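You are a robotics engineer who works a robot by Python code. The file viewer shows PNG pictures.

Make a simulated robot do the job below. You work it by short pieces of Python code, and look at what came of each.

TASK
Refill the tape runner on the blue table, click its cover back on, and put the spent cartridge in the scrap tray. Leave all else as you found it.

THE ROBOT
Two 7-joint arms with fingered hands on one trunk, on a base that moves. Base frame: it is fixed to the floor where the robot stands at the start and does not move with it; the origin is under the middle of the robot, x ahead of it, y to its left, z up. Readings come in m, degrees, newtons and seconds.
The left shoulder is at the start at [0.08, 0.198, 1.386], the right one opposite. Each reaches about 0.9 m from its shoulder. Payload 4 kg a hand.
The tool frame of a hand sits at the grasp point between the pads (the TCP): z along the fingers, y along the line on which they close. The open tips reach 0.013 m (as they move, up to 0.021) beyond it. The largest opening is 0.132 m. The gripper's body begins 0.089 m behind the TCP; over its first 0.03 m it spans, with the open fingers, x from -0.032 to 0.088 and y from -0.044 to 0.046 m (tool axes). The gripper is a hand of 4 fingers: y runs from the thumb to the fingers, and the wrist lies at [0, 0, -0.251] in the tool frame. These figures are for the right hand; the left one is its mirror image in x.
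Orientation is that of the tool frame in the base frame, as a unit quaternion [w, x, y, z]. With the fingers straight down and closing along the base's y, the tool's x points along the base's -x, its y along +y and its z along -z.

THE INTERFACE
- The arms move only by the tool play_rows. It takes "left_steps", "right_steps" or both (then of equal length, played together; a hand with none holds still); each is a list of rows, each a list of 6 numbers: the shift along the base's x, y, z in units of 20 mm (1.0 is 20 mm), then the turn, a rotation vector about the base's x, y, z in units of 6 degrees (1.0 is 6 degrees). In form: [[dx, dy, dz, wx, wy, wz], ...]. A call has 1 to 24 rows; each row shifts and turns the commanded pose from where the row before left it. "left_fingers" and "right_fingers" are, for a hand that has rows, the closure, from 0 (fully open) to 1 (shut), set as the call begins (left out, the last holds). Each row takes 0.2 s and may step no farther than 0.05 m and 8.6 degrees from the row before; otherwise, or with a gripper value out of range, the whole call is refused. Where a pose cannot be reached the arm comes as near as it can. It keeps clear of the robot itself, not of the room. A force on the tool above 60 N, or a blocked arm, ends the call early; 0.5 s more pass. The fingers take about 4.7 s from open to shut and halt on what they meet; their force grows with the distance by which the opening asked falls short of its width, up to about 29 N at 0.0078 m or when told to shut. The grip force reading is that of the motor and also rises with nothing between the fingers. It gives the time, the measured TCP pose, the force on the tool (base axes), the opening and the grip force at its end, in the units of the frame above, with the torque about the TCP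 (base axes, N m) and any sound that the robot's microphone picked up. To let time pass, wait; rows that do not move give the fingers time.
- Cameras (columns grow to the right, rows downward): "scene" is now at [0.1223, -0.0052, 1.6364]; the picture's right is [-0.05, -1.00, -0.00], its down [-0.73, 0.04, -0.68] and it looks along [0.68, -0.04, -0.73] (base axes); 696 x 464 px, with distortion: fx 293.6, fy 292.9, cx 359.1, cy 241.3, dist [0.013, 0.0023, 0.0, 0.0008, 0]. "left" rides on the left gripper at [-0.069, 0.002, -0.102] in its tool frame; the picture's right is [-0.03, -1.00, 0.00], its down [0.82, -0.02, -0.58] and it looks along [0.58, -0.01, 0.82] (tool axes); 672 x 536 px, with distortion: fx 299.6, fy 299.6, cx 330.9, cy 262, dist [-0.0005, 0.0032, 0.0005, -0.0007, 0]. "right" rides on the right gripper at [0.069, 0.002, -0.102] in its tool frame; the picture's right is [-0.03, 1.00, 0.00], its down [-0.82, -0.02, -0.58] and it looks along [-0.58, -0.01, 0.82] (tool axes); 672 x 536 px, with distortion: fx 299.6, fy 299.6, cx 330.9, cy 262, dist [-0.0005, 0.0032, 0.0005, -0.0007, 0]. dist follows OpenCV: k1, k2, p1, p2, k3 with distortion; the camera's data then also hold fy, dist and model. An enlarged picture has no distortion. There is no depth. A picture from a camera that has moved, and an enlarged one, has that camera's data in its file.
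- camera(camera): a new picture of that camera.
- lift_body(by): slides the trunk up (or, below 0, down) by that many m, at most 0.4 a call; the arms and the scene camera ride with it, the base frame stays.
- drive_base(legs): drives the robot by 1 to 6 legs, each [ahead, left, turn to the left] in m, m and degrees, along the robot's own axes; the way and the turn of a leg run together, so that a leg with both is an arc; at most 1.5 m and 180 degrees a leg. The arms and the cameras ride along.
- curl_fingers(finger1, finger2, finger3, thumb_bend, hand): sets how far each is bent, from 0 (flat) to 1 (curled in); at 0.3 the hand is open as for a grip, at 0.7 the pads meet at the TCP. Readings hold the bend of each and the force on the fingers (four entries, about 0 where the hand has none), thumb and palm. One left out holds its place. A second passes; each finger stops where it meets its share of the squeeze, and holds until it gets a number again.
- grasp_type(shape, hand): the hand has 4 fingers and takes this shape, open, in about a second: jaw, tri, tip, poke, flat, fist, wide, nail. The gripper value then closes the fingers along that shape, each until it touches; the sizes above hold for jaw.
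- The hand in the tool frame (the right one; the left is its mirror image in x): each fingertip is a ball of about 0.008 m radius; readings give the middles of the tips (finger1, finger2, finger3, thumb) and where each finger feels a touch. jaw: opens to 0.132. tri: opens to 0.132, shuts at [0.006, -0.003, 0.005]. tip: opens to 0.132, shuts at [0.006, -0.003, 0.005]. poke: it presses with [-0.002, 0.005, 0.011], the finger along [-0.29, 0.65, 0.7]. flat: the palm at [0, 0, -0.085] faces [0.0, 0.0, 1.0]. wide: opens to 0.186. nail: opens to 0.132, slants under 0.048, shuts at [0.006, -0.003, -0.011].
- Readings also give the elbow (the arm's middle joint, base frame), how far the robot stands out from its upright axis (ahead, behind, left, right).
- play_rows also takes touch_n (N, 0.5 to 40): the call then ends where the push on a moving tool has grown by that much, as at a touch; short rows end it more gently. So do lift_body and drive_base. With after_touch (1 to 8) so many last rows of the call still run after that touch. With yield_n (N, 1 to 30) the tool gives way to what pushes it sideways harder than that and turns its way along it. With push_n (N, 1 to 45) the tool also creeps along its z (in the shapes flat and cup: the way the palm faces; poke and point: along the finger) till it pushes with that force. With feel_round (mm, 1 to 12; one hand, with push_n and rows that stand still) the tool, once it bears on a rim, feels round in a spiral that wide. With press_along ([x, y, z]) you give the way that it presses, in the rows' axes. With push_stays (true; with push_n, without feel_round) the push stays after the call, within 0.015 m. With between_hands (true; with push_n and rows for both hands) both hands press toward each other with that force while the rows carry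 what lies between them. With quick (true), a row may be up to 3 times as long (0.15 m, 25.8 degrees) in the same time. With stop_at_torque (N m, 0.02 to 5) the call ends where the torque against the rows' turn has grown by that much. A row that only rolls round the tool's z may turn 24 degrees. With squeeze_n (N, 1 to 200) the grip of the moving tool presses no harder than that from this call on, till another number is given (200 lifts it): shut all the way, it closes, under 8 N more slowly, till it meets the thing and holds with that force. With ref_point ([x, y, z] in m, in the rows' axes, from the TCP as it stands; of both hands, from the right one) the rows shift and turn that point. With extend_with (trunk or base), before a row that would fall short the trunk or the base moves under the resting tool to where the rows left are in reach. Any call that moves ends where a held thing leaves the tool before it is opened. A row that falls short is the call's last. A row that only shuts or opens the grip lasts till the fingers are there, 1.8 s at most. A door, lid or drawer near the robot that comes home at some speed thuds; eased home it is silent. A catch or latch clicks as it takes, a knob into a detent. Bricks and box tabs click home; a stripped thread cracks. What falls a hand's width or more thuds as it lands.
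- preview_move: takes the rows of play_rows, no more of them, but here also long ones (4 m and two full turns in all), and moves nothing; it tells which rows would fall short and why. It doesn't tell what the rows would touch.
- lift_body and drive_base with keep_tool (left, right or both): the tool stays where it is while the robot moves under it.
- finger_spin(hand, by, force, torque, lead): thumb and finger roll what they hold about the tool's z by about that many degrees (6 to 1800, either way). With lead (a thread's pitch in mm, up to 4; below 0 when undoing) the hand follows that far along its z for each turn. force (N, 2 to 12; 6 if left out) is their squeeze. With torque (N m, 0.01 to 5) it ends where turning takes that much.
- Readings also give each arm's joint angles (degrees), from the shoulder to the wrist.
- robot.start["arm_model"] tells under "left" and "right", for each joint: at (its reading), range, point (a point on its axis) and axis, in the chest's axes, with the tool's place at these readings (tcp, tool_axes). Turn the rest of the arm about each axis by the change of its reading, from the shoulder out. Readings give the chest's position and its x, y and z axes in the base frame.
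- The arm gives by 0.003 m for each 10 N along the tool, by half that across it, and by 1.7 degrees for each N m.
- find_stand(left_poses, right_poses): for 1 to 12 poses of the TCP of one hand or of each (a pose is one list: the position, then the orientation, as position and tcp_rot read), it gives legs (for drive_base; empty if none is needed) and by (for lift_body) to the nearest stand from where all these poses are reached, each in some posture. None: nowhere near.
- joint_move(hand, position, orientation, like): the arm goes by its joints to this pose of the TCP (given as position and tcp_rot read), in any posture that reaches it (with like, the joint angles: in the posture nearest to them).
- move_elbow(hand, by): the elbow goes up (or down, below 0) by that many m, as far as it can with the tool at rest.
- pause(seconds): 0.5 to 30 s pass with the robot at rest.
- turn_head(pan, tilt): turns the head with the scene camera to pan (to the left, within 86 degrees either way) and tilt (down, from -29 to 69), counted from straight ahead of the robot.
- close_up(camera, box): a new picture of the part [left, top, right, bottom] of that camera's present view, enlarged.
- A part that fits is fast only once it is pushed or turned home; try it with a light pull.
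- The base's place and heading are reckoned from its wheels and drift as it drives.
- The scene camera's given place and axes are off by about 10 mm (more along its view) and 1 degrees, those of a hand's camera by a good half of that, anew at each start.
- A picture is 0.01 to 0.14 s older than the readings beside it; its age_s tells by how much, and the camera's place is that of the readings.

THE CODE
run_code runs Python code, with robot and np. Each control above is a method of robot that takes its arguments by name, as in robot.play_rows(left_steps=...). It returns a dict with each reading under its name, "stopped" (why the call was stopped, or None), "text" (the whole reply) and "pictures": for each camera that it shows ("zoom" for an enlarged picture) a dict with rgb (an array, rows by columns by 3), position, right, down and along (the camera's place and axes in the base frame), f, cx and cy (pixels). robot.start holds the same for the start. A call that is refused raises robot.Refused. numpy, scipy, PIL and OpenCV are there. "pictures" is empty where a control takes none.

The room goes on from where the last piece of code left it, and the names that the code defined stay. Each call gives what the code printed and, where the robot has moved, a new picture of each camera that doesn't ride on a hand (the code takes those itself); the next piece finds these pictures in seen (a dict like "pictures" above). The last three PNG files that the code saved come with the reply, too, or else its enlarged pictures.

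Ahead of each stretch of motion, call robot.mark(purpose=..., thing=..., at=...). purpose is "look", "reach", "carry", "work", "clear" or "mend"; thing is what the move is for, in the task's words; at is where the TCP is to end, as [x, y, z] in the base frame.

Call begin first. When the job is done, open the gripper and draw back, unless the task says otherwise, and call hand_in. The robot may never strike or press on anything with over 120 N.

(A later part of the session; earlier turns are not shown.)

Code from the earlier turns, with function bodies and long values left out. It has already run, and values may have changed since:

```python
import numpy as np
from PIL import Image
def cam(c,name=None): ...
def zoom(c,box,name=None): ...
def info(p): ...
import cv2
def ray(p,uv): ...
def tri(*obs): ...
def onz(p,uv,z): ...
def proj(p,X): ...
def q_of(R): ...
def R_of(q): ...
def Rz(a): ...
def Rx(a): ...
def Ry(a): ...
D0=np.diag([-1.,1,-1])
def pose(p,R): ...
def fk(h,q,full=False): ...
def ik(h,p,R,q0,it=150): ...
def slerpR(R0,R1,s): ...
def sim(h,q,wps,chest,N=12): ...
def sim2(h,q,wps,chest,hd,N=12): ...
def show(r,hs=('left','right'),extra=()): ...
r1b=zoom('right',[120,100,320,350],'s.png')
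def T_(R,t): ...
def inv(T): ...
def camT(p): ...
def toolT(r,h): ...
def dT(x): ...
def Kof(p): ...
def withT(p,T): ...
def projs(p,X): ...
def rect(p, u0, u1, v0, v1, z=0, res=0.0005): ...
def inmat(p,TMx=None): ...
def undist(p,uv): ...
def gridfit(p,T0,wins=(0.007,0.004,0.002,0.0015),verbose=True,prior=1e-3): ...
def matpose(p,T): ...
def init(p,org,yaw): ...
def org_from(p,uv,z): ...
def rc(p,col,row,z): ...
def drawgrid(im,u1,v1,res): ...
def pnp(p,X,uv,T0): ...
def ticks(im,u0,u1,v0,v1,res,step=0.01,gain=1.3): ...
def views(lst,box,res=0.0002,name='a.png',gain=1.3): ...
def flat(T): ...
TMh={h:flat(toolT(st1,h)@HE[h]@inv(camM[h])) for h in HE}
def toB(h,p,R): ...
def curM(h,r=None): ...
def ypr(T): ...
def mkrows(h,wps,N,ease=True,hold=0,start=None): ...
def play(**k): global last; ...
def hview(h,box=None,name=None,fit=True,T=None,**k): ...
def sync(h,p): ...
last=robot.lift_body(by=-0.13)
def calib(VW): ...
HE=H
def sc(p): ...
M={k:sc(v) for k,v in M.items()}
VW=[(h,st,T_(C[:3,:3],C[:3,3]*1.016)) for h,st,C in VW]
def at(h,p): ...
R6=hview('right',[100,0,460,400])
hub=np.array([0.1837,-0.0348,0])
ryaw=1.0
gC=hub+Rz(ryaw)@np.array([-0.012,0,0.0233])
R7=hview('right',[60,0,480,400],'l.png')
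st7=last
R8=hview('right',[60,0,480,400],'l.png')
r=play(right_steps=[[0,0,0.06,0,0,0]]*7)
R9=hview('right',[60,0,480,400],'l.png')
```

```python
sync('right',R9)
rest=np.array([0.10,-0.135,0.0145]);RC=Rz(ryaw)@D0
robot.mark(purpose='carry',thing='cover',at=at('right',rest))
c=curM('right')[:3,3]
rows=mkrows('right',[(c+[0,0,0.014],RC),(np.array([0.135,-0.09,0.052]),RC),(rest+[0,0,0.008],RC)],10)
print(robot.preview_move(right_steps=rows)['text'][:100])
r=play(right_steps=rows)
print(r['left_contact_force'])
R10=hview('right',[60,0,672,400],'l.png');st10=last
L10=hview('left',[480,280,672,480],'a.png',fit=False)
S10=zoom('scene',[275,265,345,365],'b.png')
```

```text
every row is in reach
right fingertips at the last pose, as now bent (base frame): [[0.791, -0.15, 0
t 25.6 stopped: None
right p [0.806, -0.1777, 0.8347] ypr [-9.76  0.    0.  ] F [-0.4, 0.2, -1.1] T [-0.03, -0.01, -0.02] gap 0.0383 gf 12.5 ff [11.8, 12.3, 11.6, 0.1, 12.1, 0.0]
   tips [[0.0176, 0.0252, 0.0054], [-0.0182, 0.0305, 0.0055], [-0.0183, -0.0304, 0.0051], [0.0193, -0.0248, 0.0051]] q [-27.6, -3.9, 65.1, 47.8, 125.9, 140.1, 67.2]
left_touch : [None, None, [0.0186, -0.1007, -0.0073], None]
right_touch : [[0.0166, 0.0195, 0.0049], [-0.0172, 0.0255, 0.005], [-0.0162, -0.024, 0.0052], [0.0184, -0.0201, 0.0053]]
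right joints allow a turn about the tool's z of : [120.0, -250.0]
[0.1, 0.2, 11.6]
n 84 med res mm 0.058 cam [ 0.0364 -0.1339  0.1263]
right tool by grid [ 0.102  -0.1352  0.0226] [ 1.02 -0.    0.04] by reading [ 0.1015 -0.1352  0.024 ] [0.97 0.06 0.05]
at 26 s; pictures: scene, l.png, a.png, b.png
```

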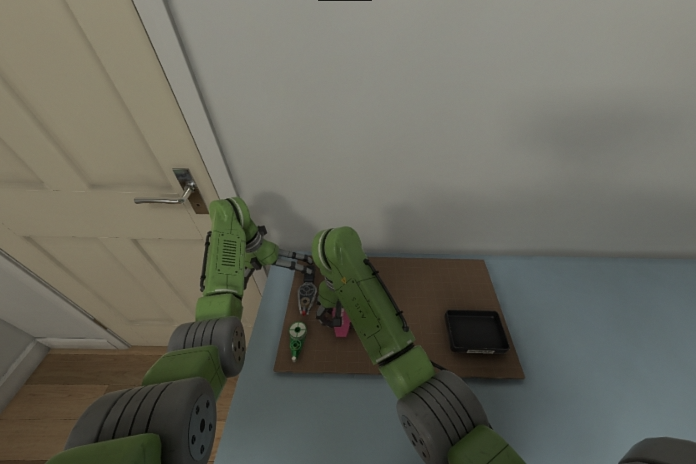

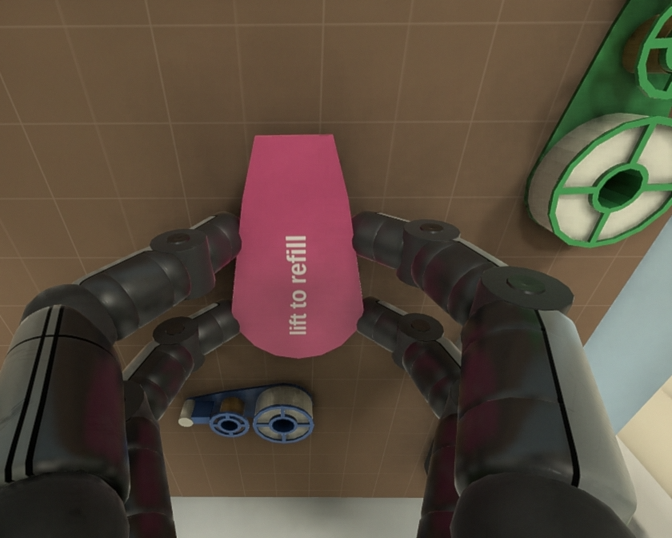

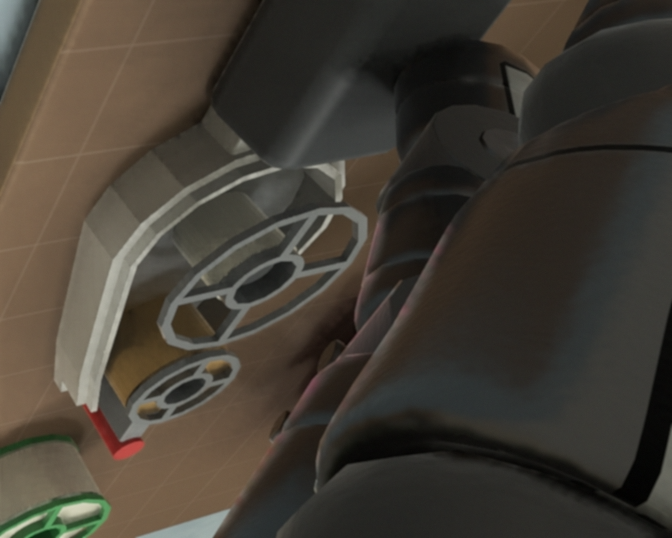

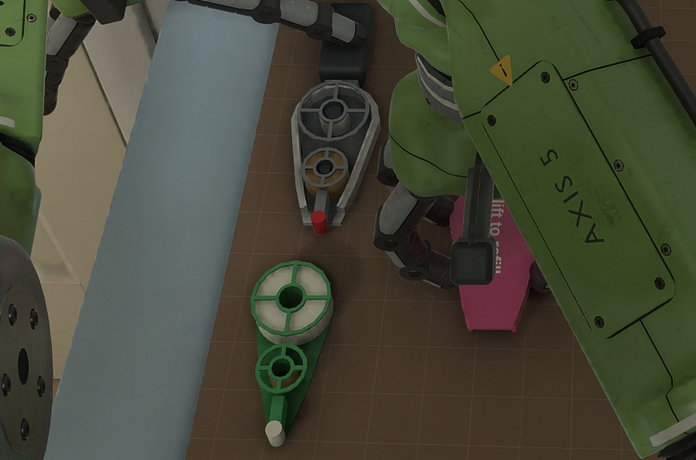

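```python
sync('right',R10);VW.append(('right',st10,camT(R10)))
r=play(right_steps=[[0,0,-0.2,0,0,0],[0,0,-0.12,0,0,0],[0,0,-0.07,0,0,0],[0,0,-0.04,0,0,0]],touch_n=2.5)
R11=hview('right',[60,0,672,400])
robot.mark(purpose='clear',thing='cover',at=at('right',rest+[0,0,0.03]))
r=play(right_steps=[[0]*6]*3,right_fingers=0.52)
R12=hview('right',[60,0,672,400],'l.png');st12=last
R12z=hview('right',[240,40,430,360],'r.png',T=camT(R12))
views([(R12z,0.0112)],(0.03,0.16,-0.18,-0.09),name='b.png')
```

```text
t 26.9 stopped: None
right p [0.8041, -0.1774, 0.8259] ypr [-9.64  0.01  0.11] F [-0.2, 0.4, 0.9] T [0.06, -0.02, 0.01] gap 0.0383 gf 13.0 ff [11.8, 13.8, 11.8, 0.1, 12.0, 0.1]
   tips [[0.0176, 0.0252, 0.0054], [-0.0182, 0.0305, 0.0055], [-0.0183, -0.0304, 0.0051], [0.0193, -0.0248, 0.0051]] q [-27.6, -4.2, 63.7, 48.8, 127.0, 138.7, 68.3]
left_touch : [None, None, [0.0171, -0.1012, -0.0076], None]
right_touch : [[0.0168, 0.0202, 0.0052], [-0.0185, 0.0242, 0.0058], [-0.0175, -0.0253, 0.0049], [0.0184, -0.0202, 0.0047]]
right joints allow a turn about the tool's z of : [120.0, -250.0]
n 81 med res mm 0.064 cam [ 0.0353 -0.134   0.1181]
right tool by grid [ 0.101  -0.1354  0.0145] [ 1.03 -0.05  0.02] by reading [ 0.1001 -0.1353  0.0138] [1.14 0.01 0.15]
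t 29.8 stopped: None
right p [0.8048, -0.1783, 0.827] ypr [-9.76  0.01  0.11] F [-0.4, -0.4, 4.4] T [-0.02, 0.01, 0.0] gap 0.0634 gf 0.0 ff [1.6, 0.0, 2.2, 0.0, 0.0, 0.0]
   tips [[0.0185, 0.0392, 0.0057], [-0.0179, 0.0395, 0.0043], [-0.0177, -0.0413, 0.006], [0.0183, -0.0378, 0.0051]] q [-27.6, -4.1, 63.8, 48.7, 126.9, 138.8, 68.2]
left_mean force : [0.13, 0.85, 10.34]
left_touch : [None, None, [0.0178, -0.101, -0.0083], None]
right_mean force : [-0.16, 0.04, 2.37]
right_touch : [[0.0178, 0.0401, 0.0149], None, [-0.0189, -0.0426, 0.015], None]
right joints allow a turn about the tool's z of : [120.0, -250.0]
n 90 med res mm 0.077 cam [ 0.0352 -0.1344  0.1187]
right tool by grid [ 0.1011 -0.1358  0.0151] [ 0.99 -0.1   0.04] by reading [ 0.101  -0.1361  0.0149] [1.02 0.01 0.15]
at 30 s; pictures: scene, l.png, r.png, b.png
```

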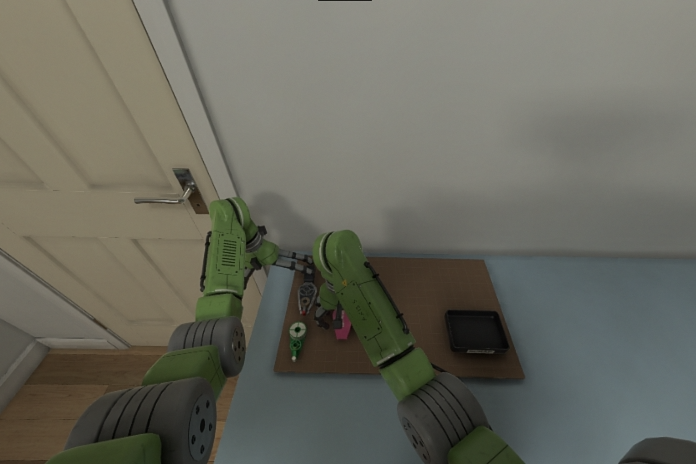

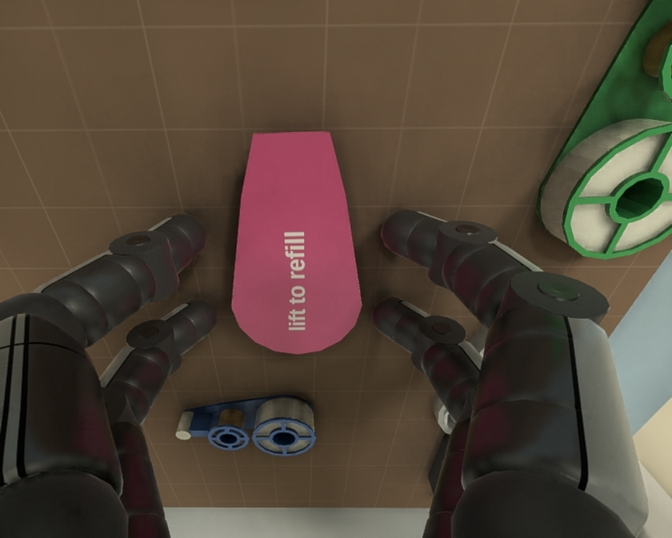

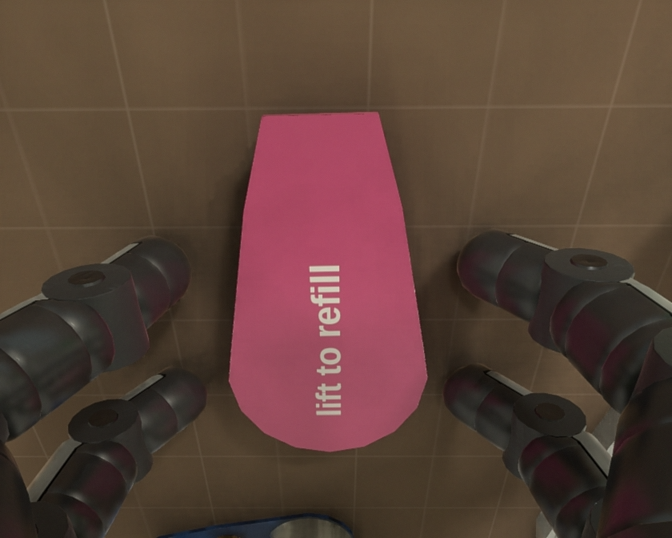

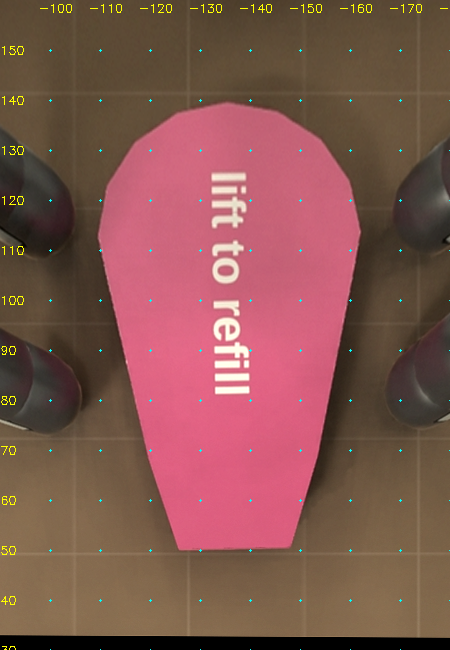

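```python
sync('right',R12)
gS=hub+Rz(ryaw)@np.array([-0.0193,0,0.025])
robot.mark(purpose='reach',thing='spent cartridge',at=at('right',gS))
c=curM('right')[:3,3]
rows=mkrows('right',[(c+[0,0,0.02],RC),(np.array([0.135,-0.085,0.052]),RC),(gS+[0,0,0.016],RC)],10)
r=play(right_steps=rows,right_fingers=0.54)
print(r['left_contact_force'])
R13=hview('right',[60,0,480,400]);st13=last
R13z=hview('right',[270,70,410,340],'r.png',T=camT(R13))
L13=hview('left',[490,315,630,455],'a.png',fit=False)
views([(R13z,0.0185),(R13z,0.011),(R13z,0.0087)],(0.10,0.225,-0.07,0.0),res=0.00014,name='b.png',gain=1.6)
```

```text
t 32.4 stopped: None
right p [0.8849, -0.0891, 0.8505] ypr [-9.76  0.    0.  ] F [-0.2, 0.0, -0.4] T [-0.01, 0.0, -0.02] gap 0.06 gf 0.0 ff [0.1, 0.1, 0.0, 0.0, 0.1, 0.0]
   tips [[0.0182, 0.0397, 0.0047], [-0.0185, 0.0386, 0.005], [-0.0176, -0.0376, 0.0047], [0.0193, -0.038, 0.0049]] q [-33.0, 31.1, 39.9, 31.5, 133.9, 128.5, 80.7]
left_touch : [None, None, [0.0174, -0.1014, -0.0071], None]
right joints allow a turn about the tool's z of : [100.0, -260.0]
[0.6, 0.9, 10.3]
n 40 med res mm 0.038 cam [ 0.0988 -0.0308  0.1432]
right tool by grid [ 0.1644 -0.0324  0.0394] [ 0.99  0.07 -0.09] by reading [ 0.1631 -0.0332  0.0386] [ 0.99 -0.11 -0.07]
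at 32 s; pictures: scene, r.png, a.png, b.png
```

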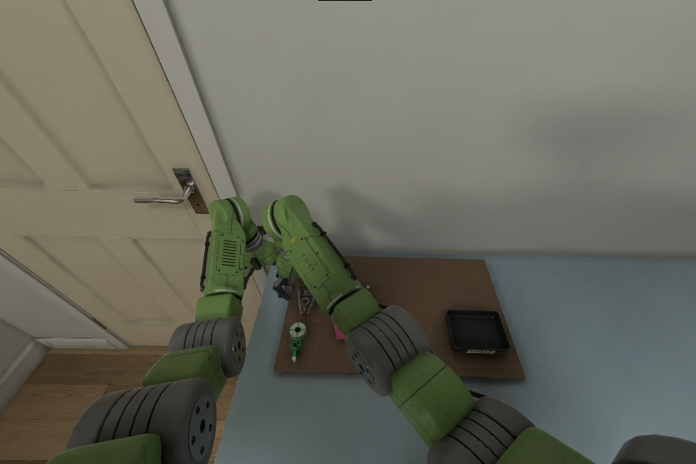

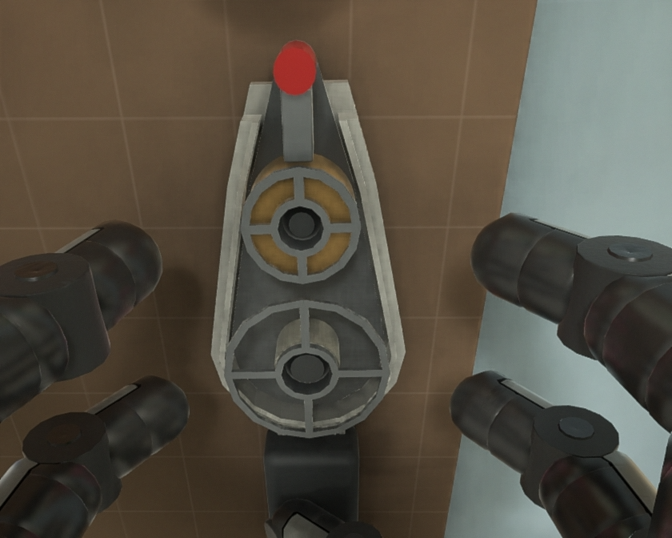

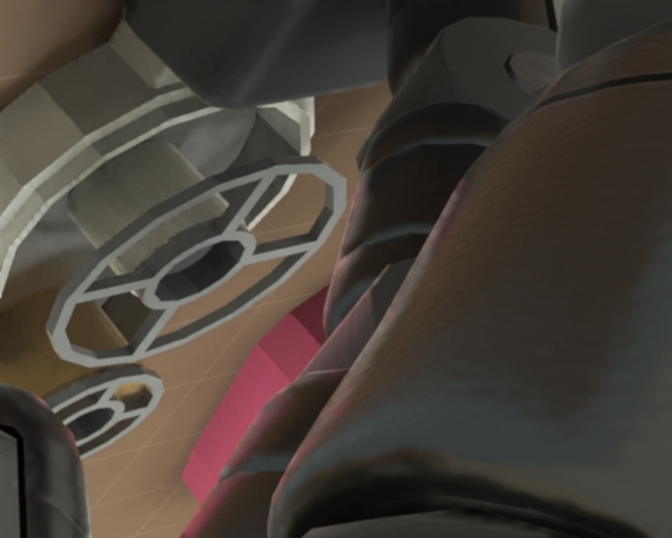

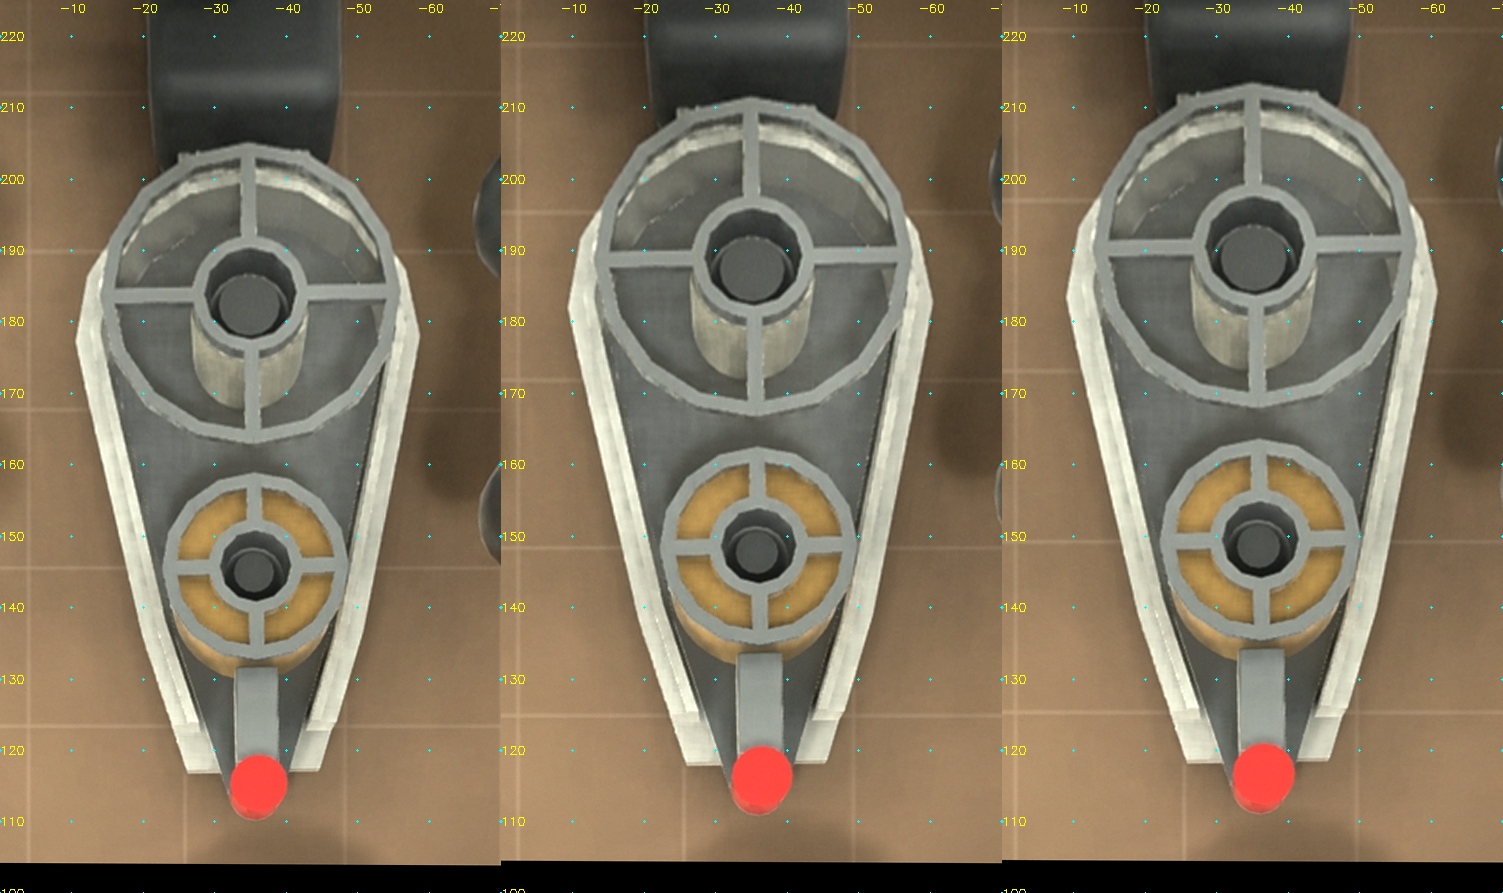

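```python
hub=np.array([0.1840,-0.0350,0])
def zat(p,uv,xy):
    o,d=ray(p,uv);t=((np.array(xy)-o[:2])@d[:2])/(d[:2]@d[:2]);X=o+t*d;return X[2],X[:2]-xy
for k,uv,lat in [('flange top',(160,312),0.0206),('lip top',(118,262),0.0238),('wall top',(110,256),0.0257),('wall bottom',(86,222),0.0257),('hub top',(265,281),0)]:
    print(k,zat(L10,uv,hub[:2]+[0,lat]))
Image.fromarray(cv2.resize(L10['rgb'][170:470,40:380],None,fx=3,fy=3,interpolation=cv2.INTER_CUBIC)).save('a.png')
MS10=withT(S10,gridfit(S10,inv(T_(Rz(-10.3),[0.728,-0.0227,0.812]))@camT(S10),prior=0.02))
print(tri((MS10,(333,110)),(R13z,(307,371))),tri((MS10,(324,168)),(R13z,(301,228))))
print(onz(MS10,(292,297),0.016),onz(MS10,(282,367),0.016))
```

```text
flange top (np.float64(0.02073396712219997), array([-0.002 ,  0.0023]))
lip top (np.float64(0.010743660139713673), array([-0.0009,  0.0011]))
wall top (np.float64(0.009634213552017323), array([-0.0004,  0.0004]))
wall bottom (np.float64(0.0019189083988166294), array([-0.0003,  0.0004]))
hub top (np.float64(0.02020665745517331), array([ 0.0002, -0.0002]))
n 52 med res mm 0.033 cam [-0.2552 -0.1805  0.681 ]
(array([ 0.1842, -0.0349,  0.0173]), np.float64(0.0002474794134115669)) (array([ 0.1461, -0.0354,  0.017 ]), np.float64(0.00023689311546358806))
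[ 0.0686 -0.03    0.016 ] [ 0.0308 -0.0312  0.016 ]
at 32 s; pictures: a.png
```

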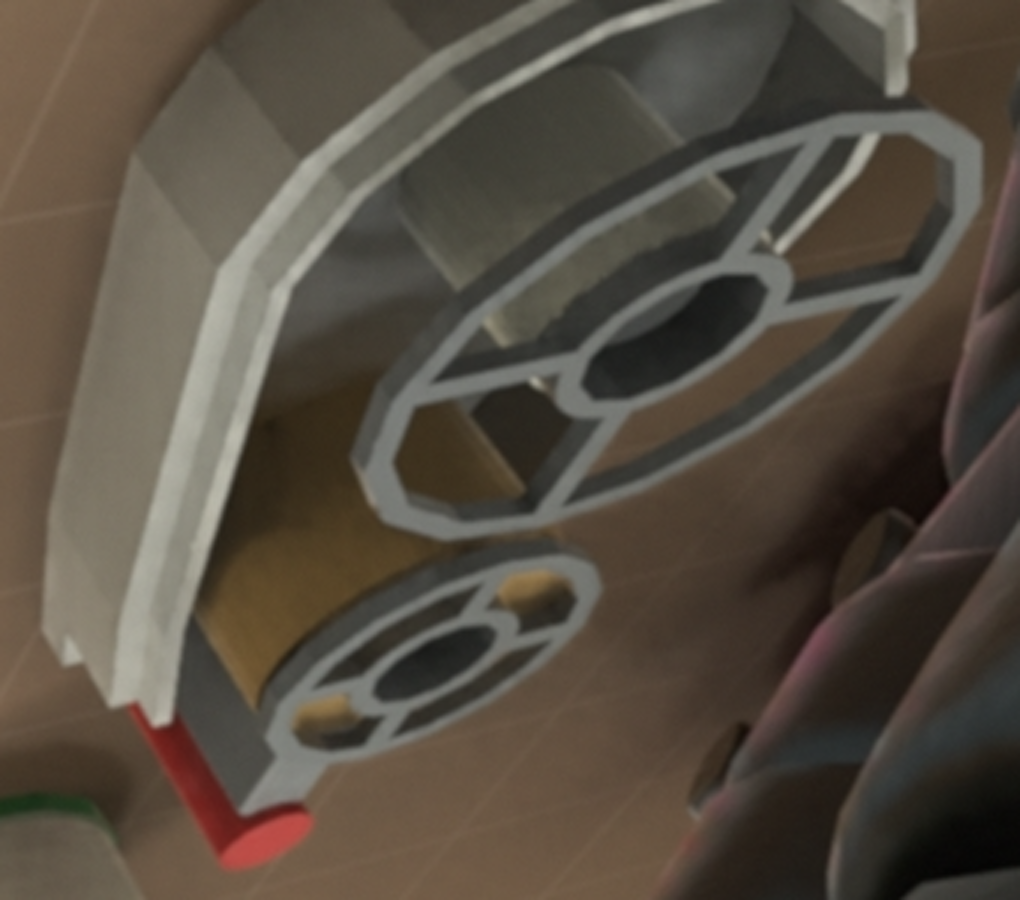

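```python
sync('right',R13);VW.append(('right',st13,camT(R13)))
gS=hub+Rz(ryaw)@np.array([-0.0192,0,0.0252])
r=play(right_steps=mkrows('right',[(gS,RC)],4),right_fingers=0.58,touch_n=4)
R14=hview('right',[60,0,480,400]);st14=last
R14z=hview('right',[240,40,430,360],'r.png',T=camT(R14))
```

```text
t 33.7 stopped: None
right p [0.8859, -0.0942, 0.8374] ypr [-9.76  0.    0.  ] F [-0.7, 1.2, 0.0] T [-0.01, -0.02, 0.0] gap 0.0553 gf 0.0 ff [0.0, 0.0, 0.0, 0.0, 0.0, 0.0]
   tips [[0.0178, 0.0349, 0.005], [-0.019, 0.0348, 0.0054], [-0.0177, -0.0363, 0.0051], [0.0193, -0.0344, 0.005]] q [-32.7, 30.2, 38.6, 32.6, 135.1, 126.6, 81.5]
left_touch : [None, None, [0.0181, -0.1009, -0.0076], None]
right joints allow a turn about the tool's z of : [90.0, -260.0]
n 34 med res mm 0.042 cam [ 0.0989 -0.0352  0.1292]
right tool by grid [ 0.1645 -0.0367  0.0254] [ 0.97  0.06 -0.05] by reading [ 0.1663 -0.0372  0.0264] [ 0.99  0.07 -0.09]
at 34 s; pictures: scene, r.png
```

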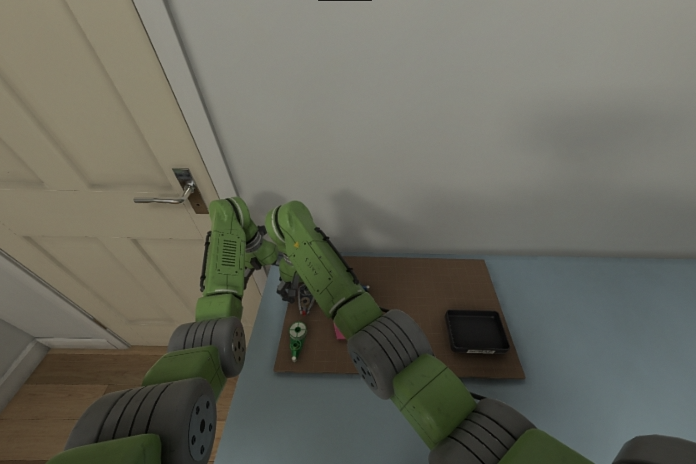

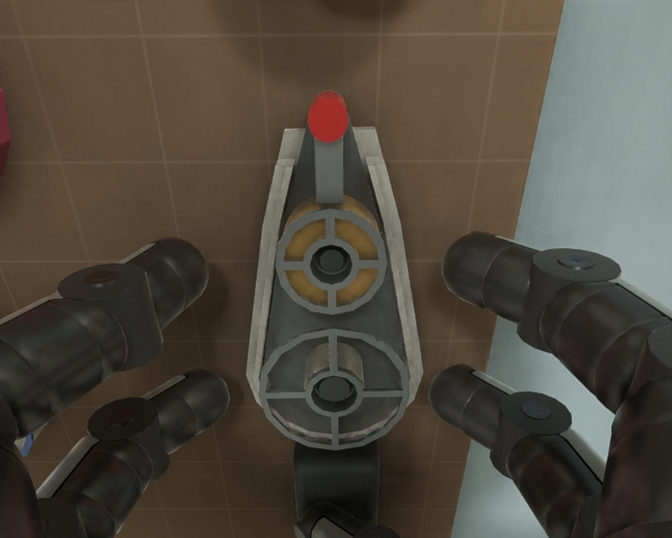

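```python
sync('right',R14)
def drow(d,w=(0,0,0),h='right'): return [float(x) for x in np.r_[TMh[h][:3,:3]@np.array(d,float)/0.02,TMh[h][:3,:3]@np.array(w,float)/6]]
r=play(right_steps=[drow((0.0002,0.0009,0))]+[[0]*6]*5,right_fingers=1.0,squeeze_n=8)
R15=hview('right',[60,0,480,400]);st15=last
R15z=hview('right',[240,40,430,360],'r.png',T=camT(R15))
L15=hview('left',[480,280,672,480],'a.png',fit=False)
```

```text
t 36.5 stopped: None
right p [0.8863, -0.0918, 0.8369] ypr [-9.76  0.    0.  ] F [0.6, -1.3, -0.5] T [-0.01, -0.01, 0.01] gap 0.0266 gf 7.5 ff [5.7, 5.8, 5.7, 0.0, 6.5, 0.1]
   tips [[0.018, 0.0189, 0.0053], [-0.0183, 0.0268, 0.005], [-0.0184, -0.0264, 0.005], [0.0192, -0.0175, 0.0047]] q [-32.7, 30.7, 38.1, 32.4, 135.3, 126.3, 81.7]
left_mean force : [-0.33, 0.64, 10.71]
left_touch : [None, None, [0.0174, -0.1011, -0.0077], None]
right_mean force : [0.83, -0.6, 0.53]
right_touch : [[0.0198, 0.0144, 0.0061], [-0.0165, 0.0223, 0.0056], [-0.0172, -0.0202, 0.0053], [0.0204, -0.0126, 0.0054]]
right joints allow a turn about the tool's z of : [90.0, -260.0]
n 37 med res mm 0.039 cam [ 0.1    -0.0343  0.1292]
right tool by grid [ 0.1657 -0.0358  0.0255] [ 0.99 -0.02 -0.08] by reading [ 0.1644 -0.0343  0.0249] [ 0.97  0.06 -0.05]
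at 37 s; pictures: scene, r.png, a.png
```

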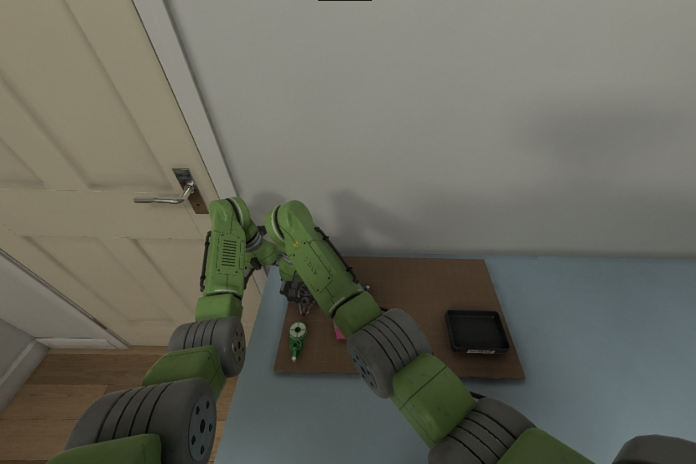

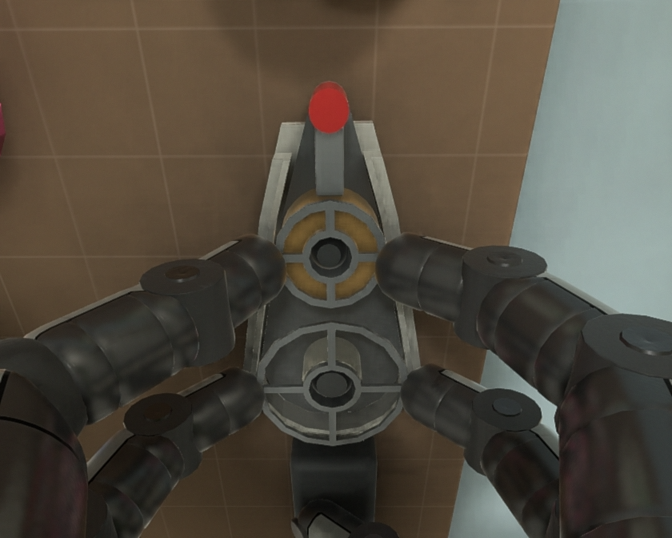

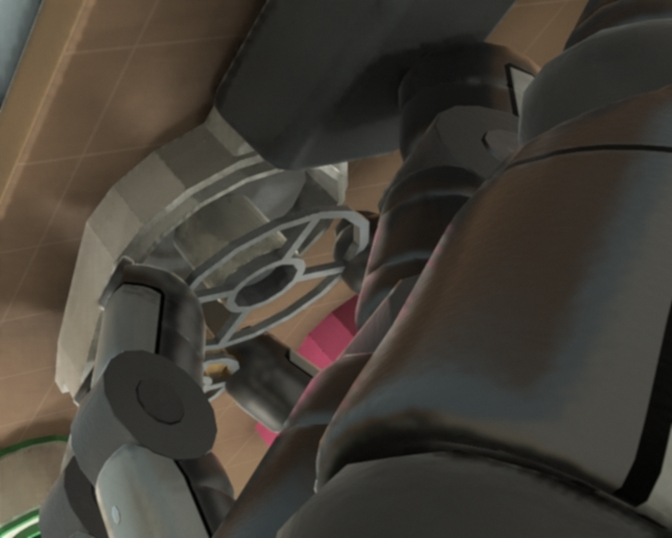

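```python
sync('right',R15)
robot.mark(purpose='work',thing='spent cartridge',at=at('right',gS+[0,0,0.024]))
r=play(right_steps=[[0,0,z/20,0,0,0] for z in (1.5,2.5,3,4,4,5,4)])
R16=hview('right',[60,0,480,400]);st16=last
R16z=hview('right',[240,40,430,360],'r.png',T=camT(R16))
L16=hview('left',[480,280,672,480],'a.png',fit=False)
Mr1b=withT(r1b,camT(M['r1']))
sT=zoom('scene',[425,290,535,380],'b.png');MsT=withT(sT,gridfit(sT,camT(MS10),prior=0.02))
```

```text
t 38.4 stopped: None
right p [0.8855, -0.0906, 0.8602] ypr [-9.76  0.    0.  ] F [0.4, -0.2, -0.1] T [0.01, -0.02, 0.02] gap 0.0208 gf 6.1 ff [2.5, 3.0, 3.5, 0.0, 2.0, 0.1]
   tips [[0.0179, 0.0138, 0.004], [-0.0185, 0.0216, 0.0042], [-0.0188, -0.0224, 0.0049], [0.0196, -0.0124, 0.004]] q [-32.8, 30.5, 41.6, 31.7, 132.6, 130.6, 79.1]
left_touch : [None, None, [0.0183, -0.1016, -0.0077], None]
right_touch : [[0.0209, 0.0137, 0.0117], [-0.0168, 0.022, 0.0125], [-0.0183, -0.0215, 0.0126], [0.0194, -0.0126, 0.0129]]
right joints allow a turn about the tool's z of : [100.0, -260.0]
n 42 med res mm 0.029 cam [ 0.0987 -0.0335  0.1528]
right tool by grid [ 0.1643 -0.035   0.0491] [ 0.99  0.   -0.03] by reading [ 0.1647 -0.0348  0.0488] [ 0.99 -0.02 -0.08]
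n 71 med res mm 0.033 cam [-0.2554 -0.1802  0.6791]
at 38 s; pictures: scene, r.png, a.png, b.png
```

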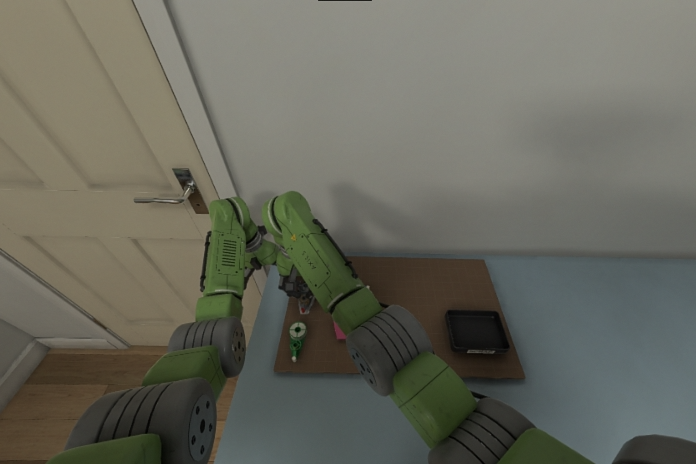

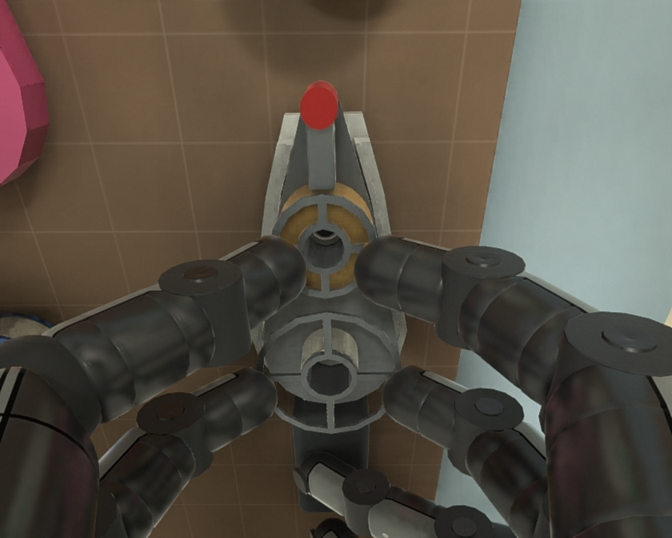

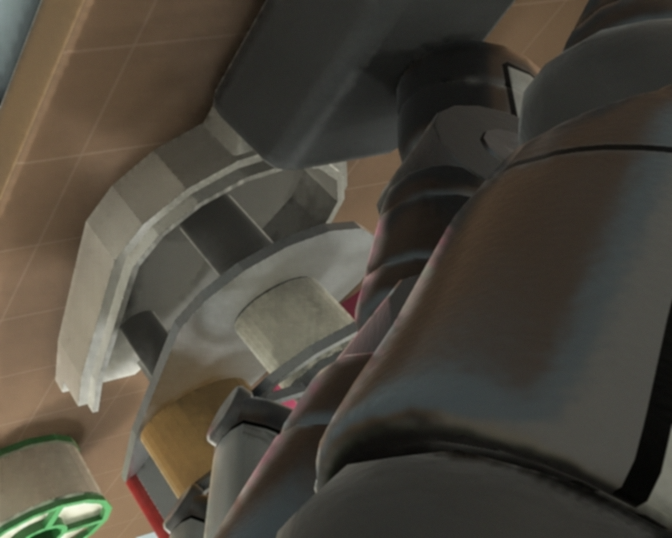

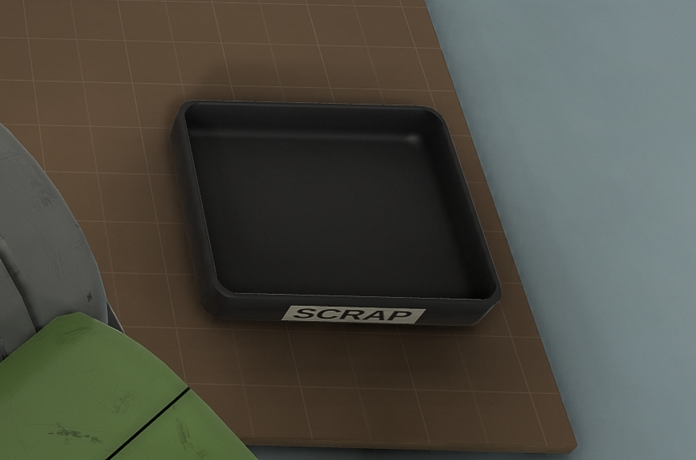

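```python
sync('right',R16)
for a_,b_ in [((216,294),(474,180)),((500,299),(212,168)),((440,107),(255,331)),((183,101),(475,341))]:
    print(tri((MsT,a_),(Mr1b,b_)))
robot.mark(purpose='carry',thing='spent cartridge',at=at('right',[0.09,-0.465,0.03]))
r=play(right_steps=[drow((-0.001,-0.001,0.005)),drow((-0.002,-0.003,0.005))])
R17=hview('right',[60,0,480,400]);st17=last
R17z=hview('right',[240,40,430,360],'r.png',T=camT(R17))
L17=hview('left',[480,330,672,530],'a.png',fit=False)
```

```text
(array([ 0.0268, -0.3911,  0.0347]), np.float64(0.00039753538625798737))
(array([ 0.0384, -0.5291,  0.0099]), np.float64(7.937446325152247e-05))
(array([ 0.1246, -0.5188,  0.031 ]), np.float64(0.0009200463029399415))
(array([ 0.121 , -0.3933,  0.0358]), np.float64(0.0004797523967565502))
t 39.1 stopped: None
right p [0.8828, -0.0965, 0.8712] ypr [-9.76  0.01  0.11] F [0.3, 0.5, -0.4] T [0.01, 0.01, -0.02] gap 0.0208 gf 5.5 ff [2.5, 3.1, 3.4, 0.0, 2.1, 0.0]
   tips [[0.0179, 0.0138, 0.004], [-0.0185, 0.0216, 0.0042], [-0.0188, -0.0224, 0.0049], [0.0196, -0.0124, 0.004]] q [-32.6, 28.9, 44.7, 31.9, 130.8, 133.3, 77.1]
left_touch : [None, None, [0.0179, -0.1002, -0.0086], None]
right_touch : [[0.0216, 0.0129, 0.013], [-0.0173, 0.0215, 0.0132], [-0.0183, -0.0215, 0.0135], [0.0205, -0.0125, 0.0129]]
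right joints allow a turn about the tool's z of : [100.0, -260.0]
n 49 med res mm 0.037 cam [ 0.096  -0.0384  0.1629]
right tool by grid [ 0.1617 -0.0398  0.0593] [ 0.97 -0.03 -0.01] by reading [ 0.1628 -0.0413  0.0601] [0.99 0.01 0.08]
at 39 s; pictures: scene, r.png, a.png
```

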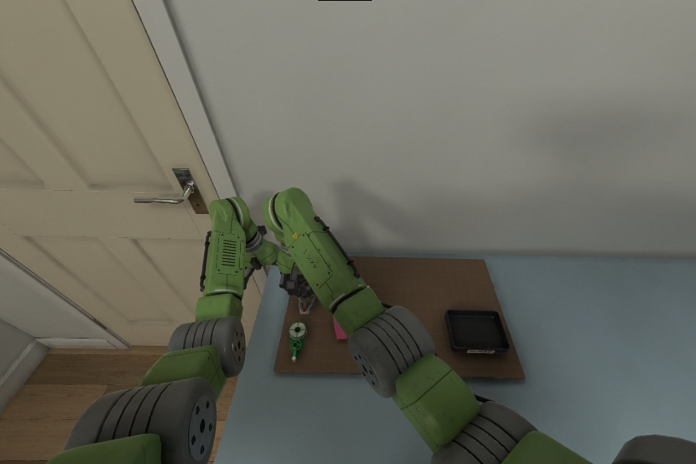

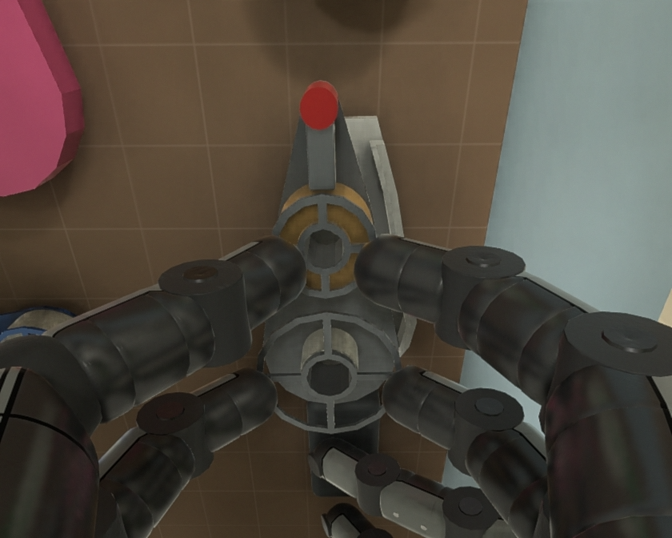

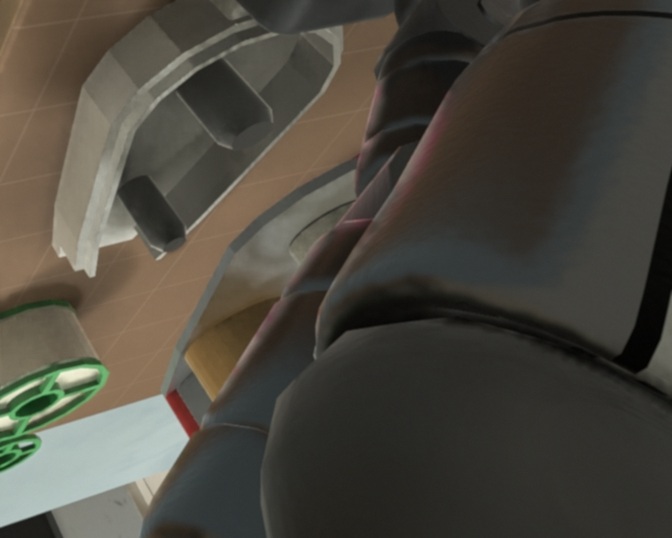

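```python
sync('right',R17)
views([(MsT,0.034),(Mr1b,0.034)],(0.0,0.15,-0.54,-0.37),res=0.00025,name='b.png',gain=2.0)
def ontool(p,uv,x):
    o,d=ray(withT(p,HE['right']),uv);return o+d*(x-o[0])/d[0]
print(ontool(R17z,(482,260),0.028),ontool(R17z,(625,340),0.029),ontool(R17z,(199,274),0.028))
print(ontool(R14z,(575,263),0.028),ontool(R15z,(502,259),0.028))
for k,uv in [('tip',(319,107)),('small',(325,249)),('big',(329,379)),('rear',(331,431)),('smallL',(276,252)),('smallR',(374,246))]:
    print(k,onz(withT(R17z,HE['right']),uv,0.012))
```

```text
[ 0.028   0.0299 -0.0144] [ 0.029   0.0417 -0.0451] [ 0.028  -0.0225 -0.0183]
[ 0.028   0.0463 -0.0166] [ 0.028   0.0337 -0.0141]
tip [ 0.0508 -0.0004  0.012 ]
small [ 0.0204 -0.      0.012 ]
big [-0.018   0.0001  0.012 ]
rear [-0.0377  0.0002  0.012 ]
smallL [ 0.0199 -0.0118  0.012 ]
smallR [0.0209 0.0117 0.012 ]
at 39 s; pictures: b.png
```

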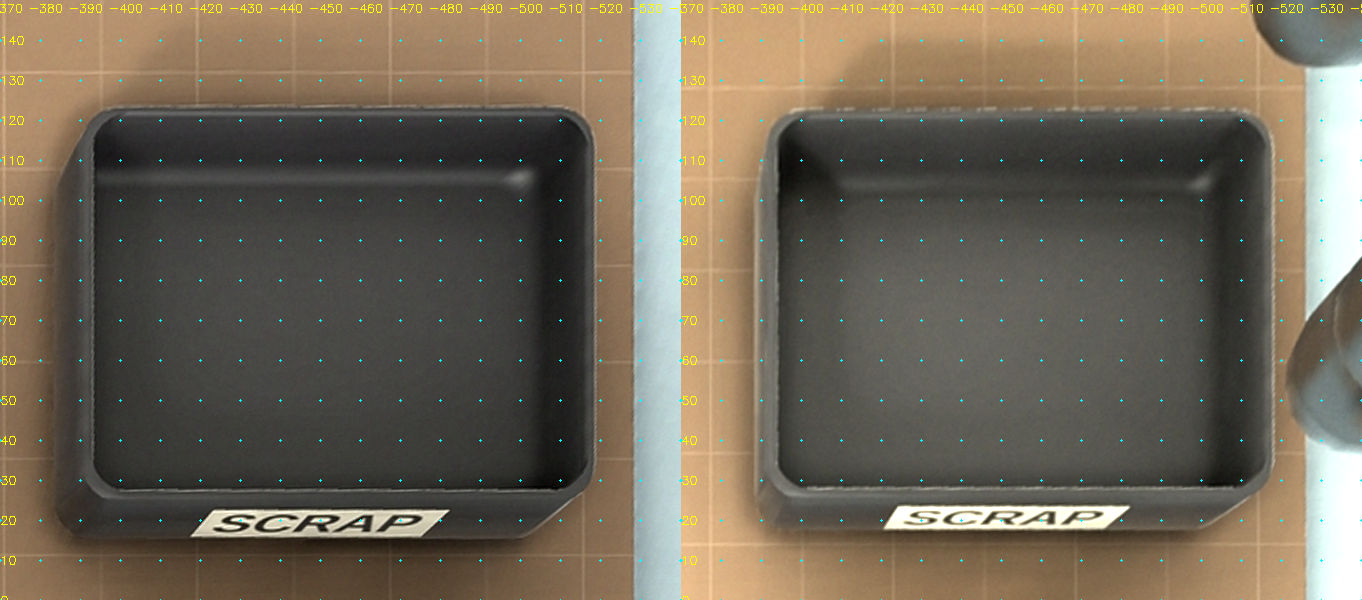

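```python
RT=Rz(-90)@D0;tr=np.array([0.075,-0.4625,0.033])
rows=mkrows('right',[(np.array([0.135,-0.15,0.080]),Rz(-15)@D0),(tr+[0,0,0.042],RT)],20)
pv=robot.preview_move(right_steps=rows)['text'];print(pv[:100],np.abs(rows).max(0))
if pv.startswith('every row'):
    r=play(right_steps=rows)
    print(r['left_contact_force'])
    R18=hview('right',[0,0,672,536],'r.png');st18=last
    L18=hview('left',[480,280,672,480],'a.png',fit=False)
    S18=zoom('scene',[275,265,375,365],'b.png')
```

```text
every row is in reach
right fingertips at the last pose, as now bent (base frame): [[0.735, -0.48, 0 [0.574  1.4379 0.1927 0.0005 0.0027 1.2553]
t 43.6 stopped: None
right p [0.7178, -0.4947, 0.8853] ypr [-100.71    0.23   -0.1 ] F [-0.4, -0.2, -0.1] T [0.02, -0.02, 0.0] gap 0.0214 gf 5.6 ff [2.5, 2.6, 3.4, 0.0, 1.7, 0.0]
   tips [[0.0177, 0.0149, 0.0036], [-0.0181, 0.023, 0.004], [-0.0173, -0.0218, 0.0048], [0.0196, -0.0124, 0.004]] q [18.3, -29.9, 87.1, 59.4, 110.8, 158.8, 97.0]
left_touch : [None, None, [0.0185, -0.101, -0.0077], None]
right_touch : [[0.0209, 0.0137, 0.0126], [-0.0172, 0.0214, 0.0126], [-0.0176, -0.0214, 0.0127], [0.0198, -0.0137, 0.0127]]
right joints allow a turn about the tool's z of : [80.0, -270.0]
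[-0.3, 1.0, 11.5]
n 47 med res mm 0.022 cam [ 0.0773 -0.3973  0.1776]
right tool by grid [ 0.0744 -0.4625  0.0736] [-90.04   0.26  -0.19] by reading [ 0.0737 -0.4617  0.0742] [-89.99   0.11  -0.06]
at 44 s; pictures: scene, r.png, a.png, b.png
```

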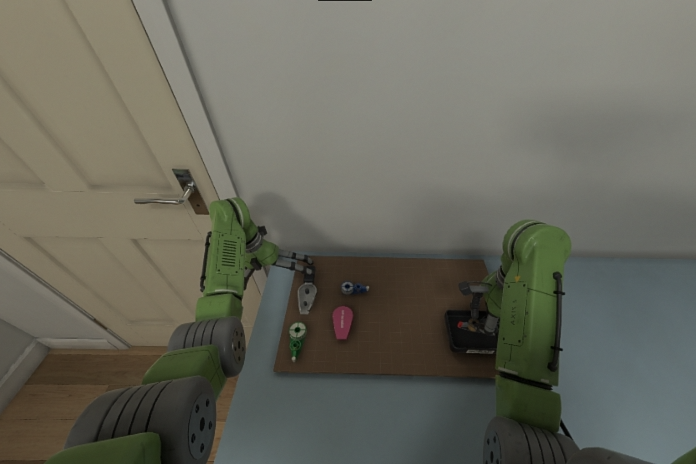

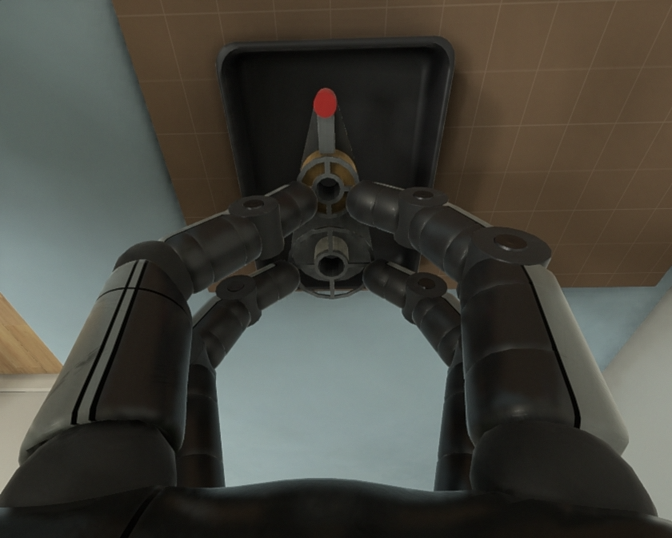

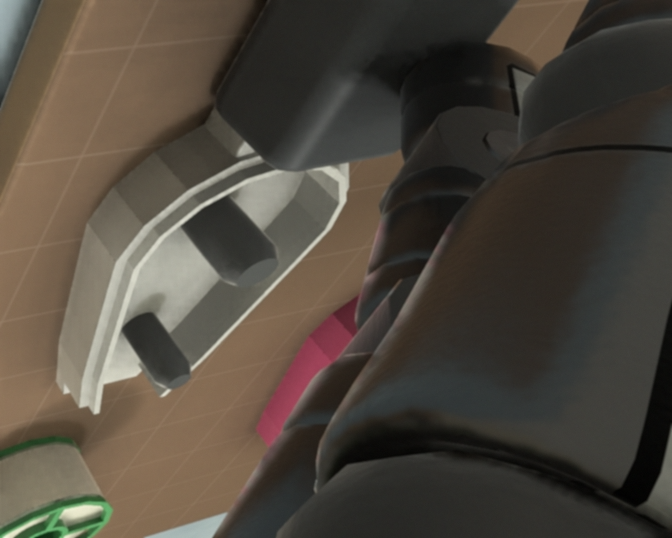

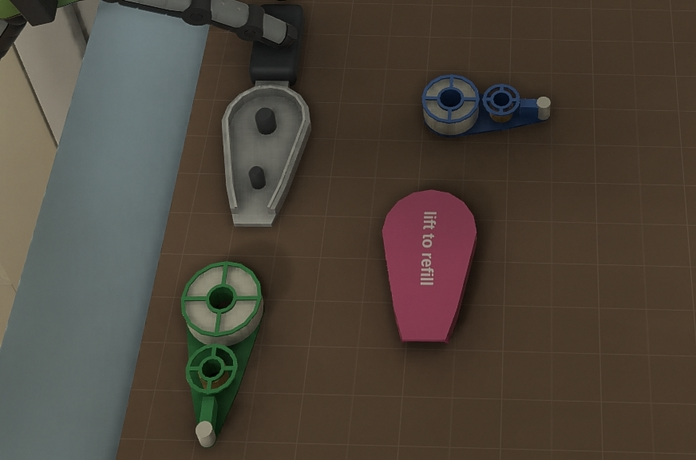

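```python
sync('right',R18);VW.append(('right',st18,camT(R18)))
r=play(right_steps=[[0,0,-z/20,0,0,0] for z in (5,5,5,5,5,5,4,3,2,1.5,1.5)],touch_n=2)
R19=hview('right',[0,0,672,536],'l.png')
print(curM('right')[:3,3])
if curM('right')[2,3]<0.038:
    robot.mark(purpose='clear',thing='spent cartridge',at=at('right',tr+[0,0,0.04]))
    r=play(right_steps=[[0]*6]*2,right_fingers=0.69)
    R20=hview('right',[0,0,672,536],'r.png')
```

```text
t 46.3 stopped: None
right p [0.718, -0.496, 0.8445] ypr [-100.55    0.23   -0.1 ] F [-0.1, -1.0, 1.4] T [0.02, 0.02, -0.01] gap 0.0214 gf 6.0 ff [2.5, 2.7, 3.6, 0.0, 1.7, 0.1]
   tips [[0.0177, 0.0149, 0.0036], [-0.0181, 0.023, 0.004], [-0.0173, -0.0218, 0.0048], [0.0196, -0.0124, 0.004]] q [18.3, -28.3, 78.2, 63.3, 119.1, 149.1, 105.3]
left_touch : [None, None, [0.0184, -0.1011, -0.0079], None]
right_touch : [[0.0207, 0.0132, 0.0129], [-0.017, 0.0208, 0.013], [-0.0182, -0.0213, 0.0127], [0.0196, -0.013, 0.0133]]
right joints allow a turn about the tool's z of : [80.0, -280.0]
n 26 med res mm 0.016 cam [ 0.0779 -0.3976  0.1365]
right tool by grid [ 0.0751 -0.4631  0.0327] [-89.92   0.05  -0.18] by reading [ 0.0747 -0.4637  0.0328] [-89.88   0.26  -0.19]
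[ 0.0747 -0.4637  0.0328]
t 47.4 stopped: None
right p [0.718, -0.4961, 0.8442] ypr [-100.55    0.23   -0.1 ] F [-0.2, 0.3, -0.1] T [0.04, 0.01, 0.02] gap 0.0394 gf 0.0 ff [0.1, 0.0, 0.0, 0.0, 0.1, 0.0]
   tips [[0.0185, 0.0275, 0.0046], [-0.0181, 0.0279, 0.0053], [-0.0176, -0.0282, 0.0054], [0.019, -0.0281, 0.0059]] q [18.3, -28.3, 78.1, 63.3, 119.2, 149.0, 105.4]
left_mean force : [0.02, 1.46, 10.09]
left_touch : [None, None, [0.0179, -0.101, -0.0083], None]
right_mean force : [-0.4, -0.12, 0.24]
right joints allow a turn about the tool's z of : [80.0, -280.0]
n 23 med res mm 0.013 cam [ 0.0779 -0.3978  0.1362]
right tool by grid [ 0.0751 -0.4633  0.0324] [-89.92   0.07  -0.18] by reading [ 0.0748 -0.4638  0.0325] [-89.88   0.26  -0.19]
at 47 s; pictures: scene, l.png, r.png
```

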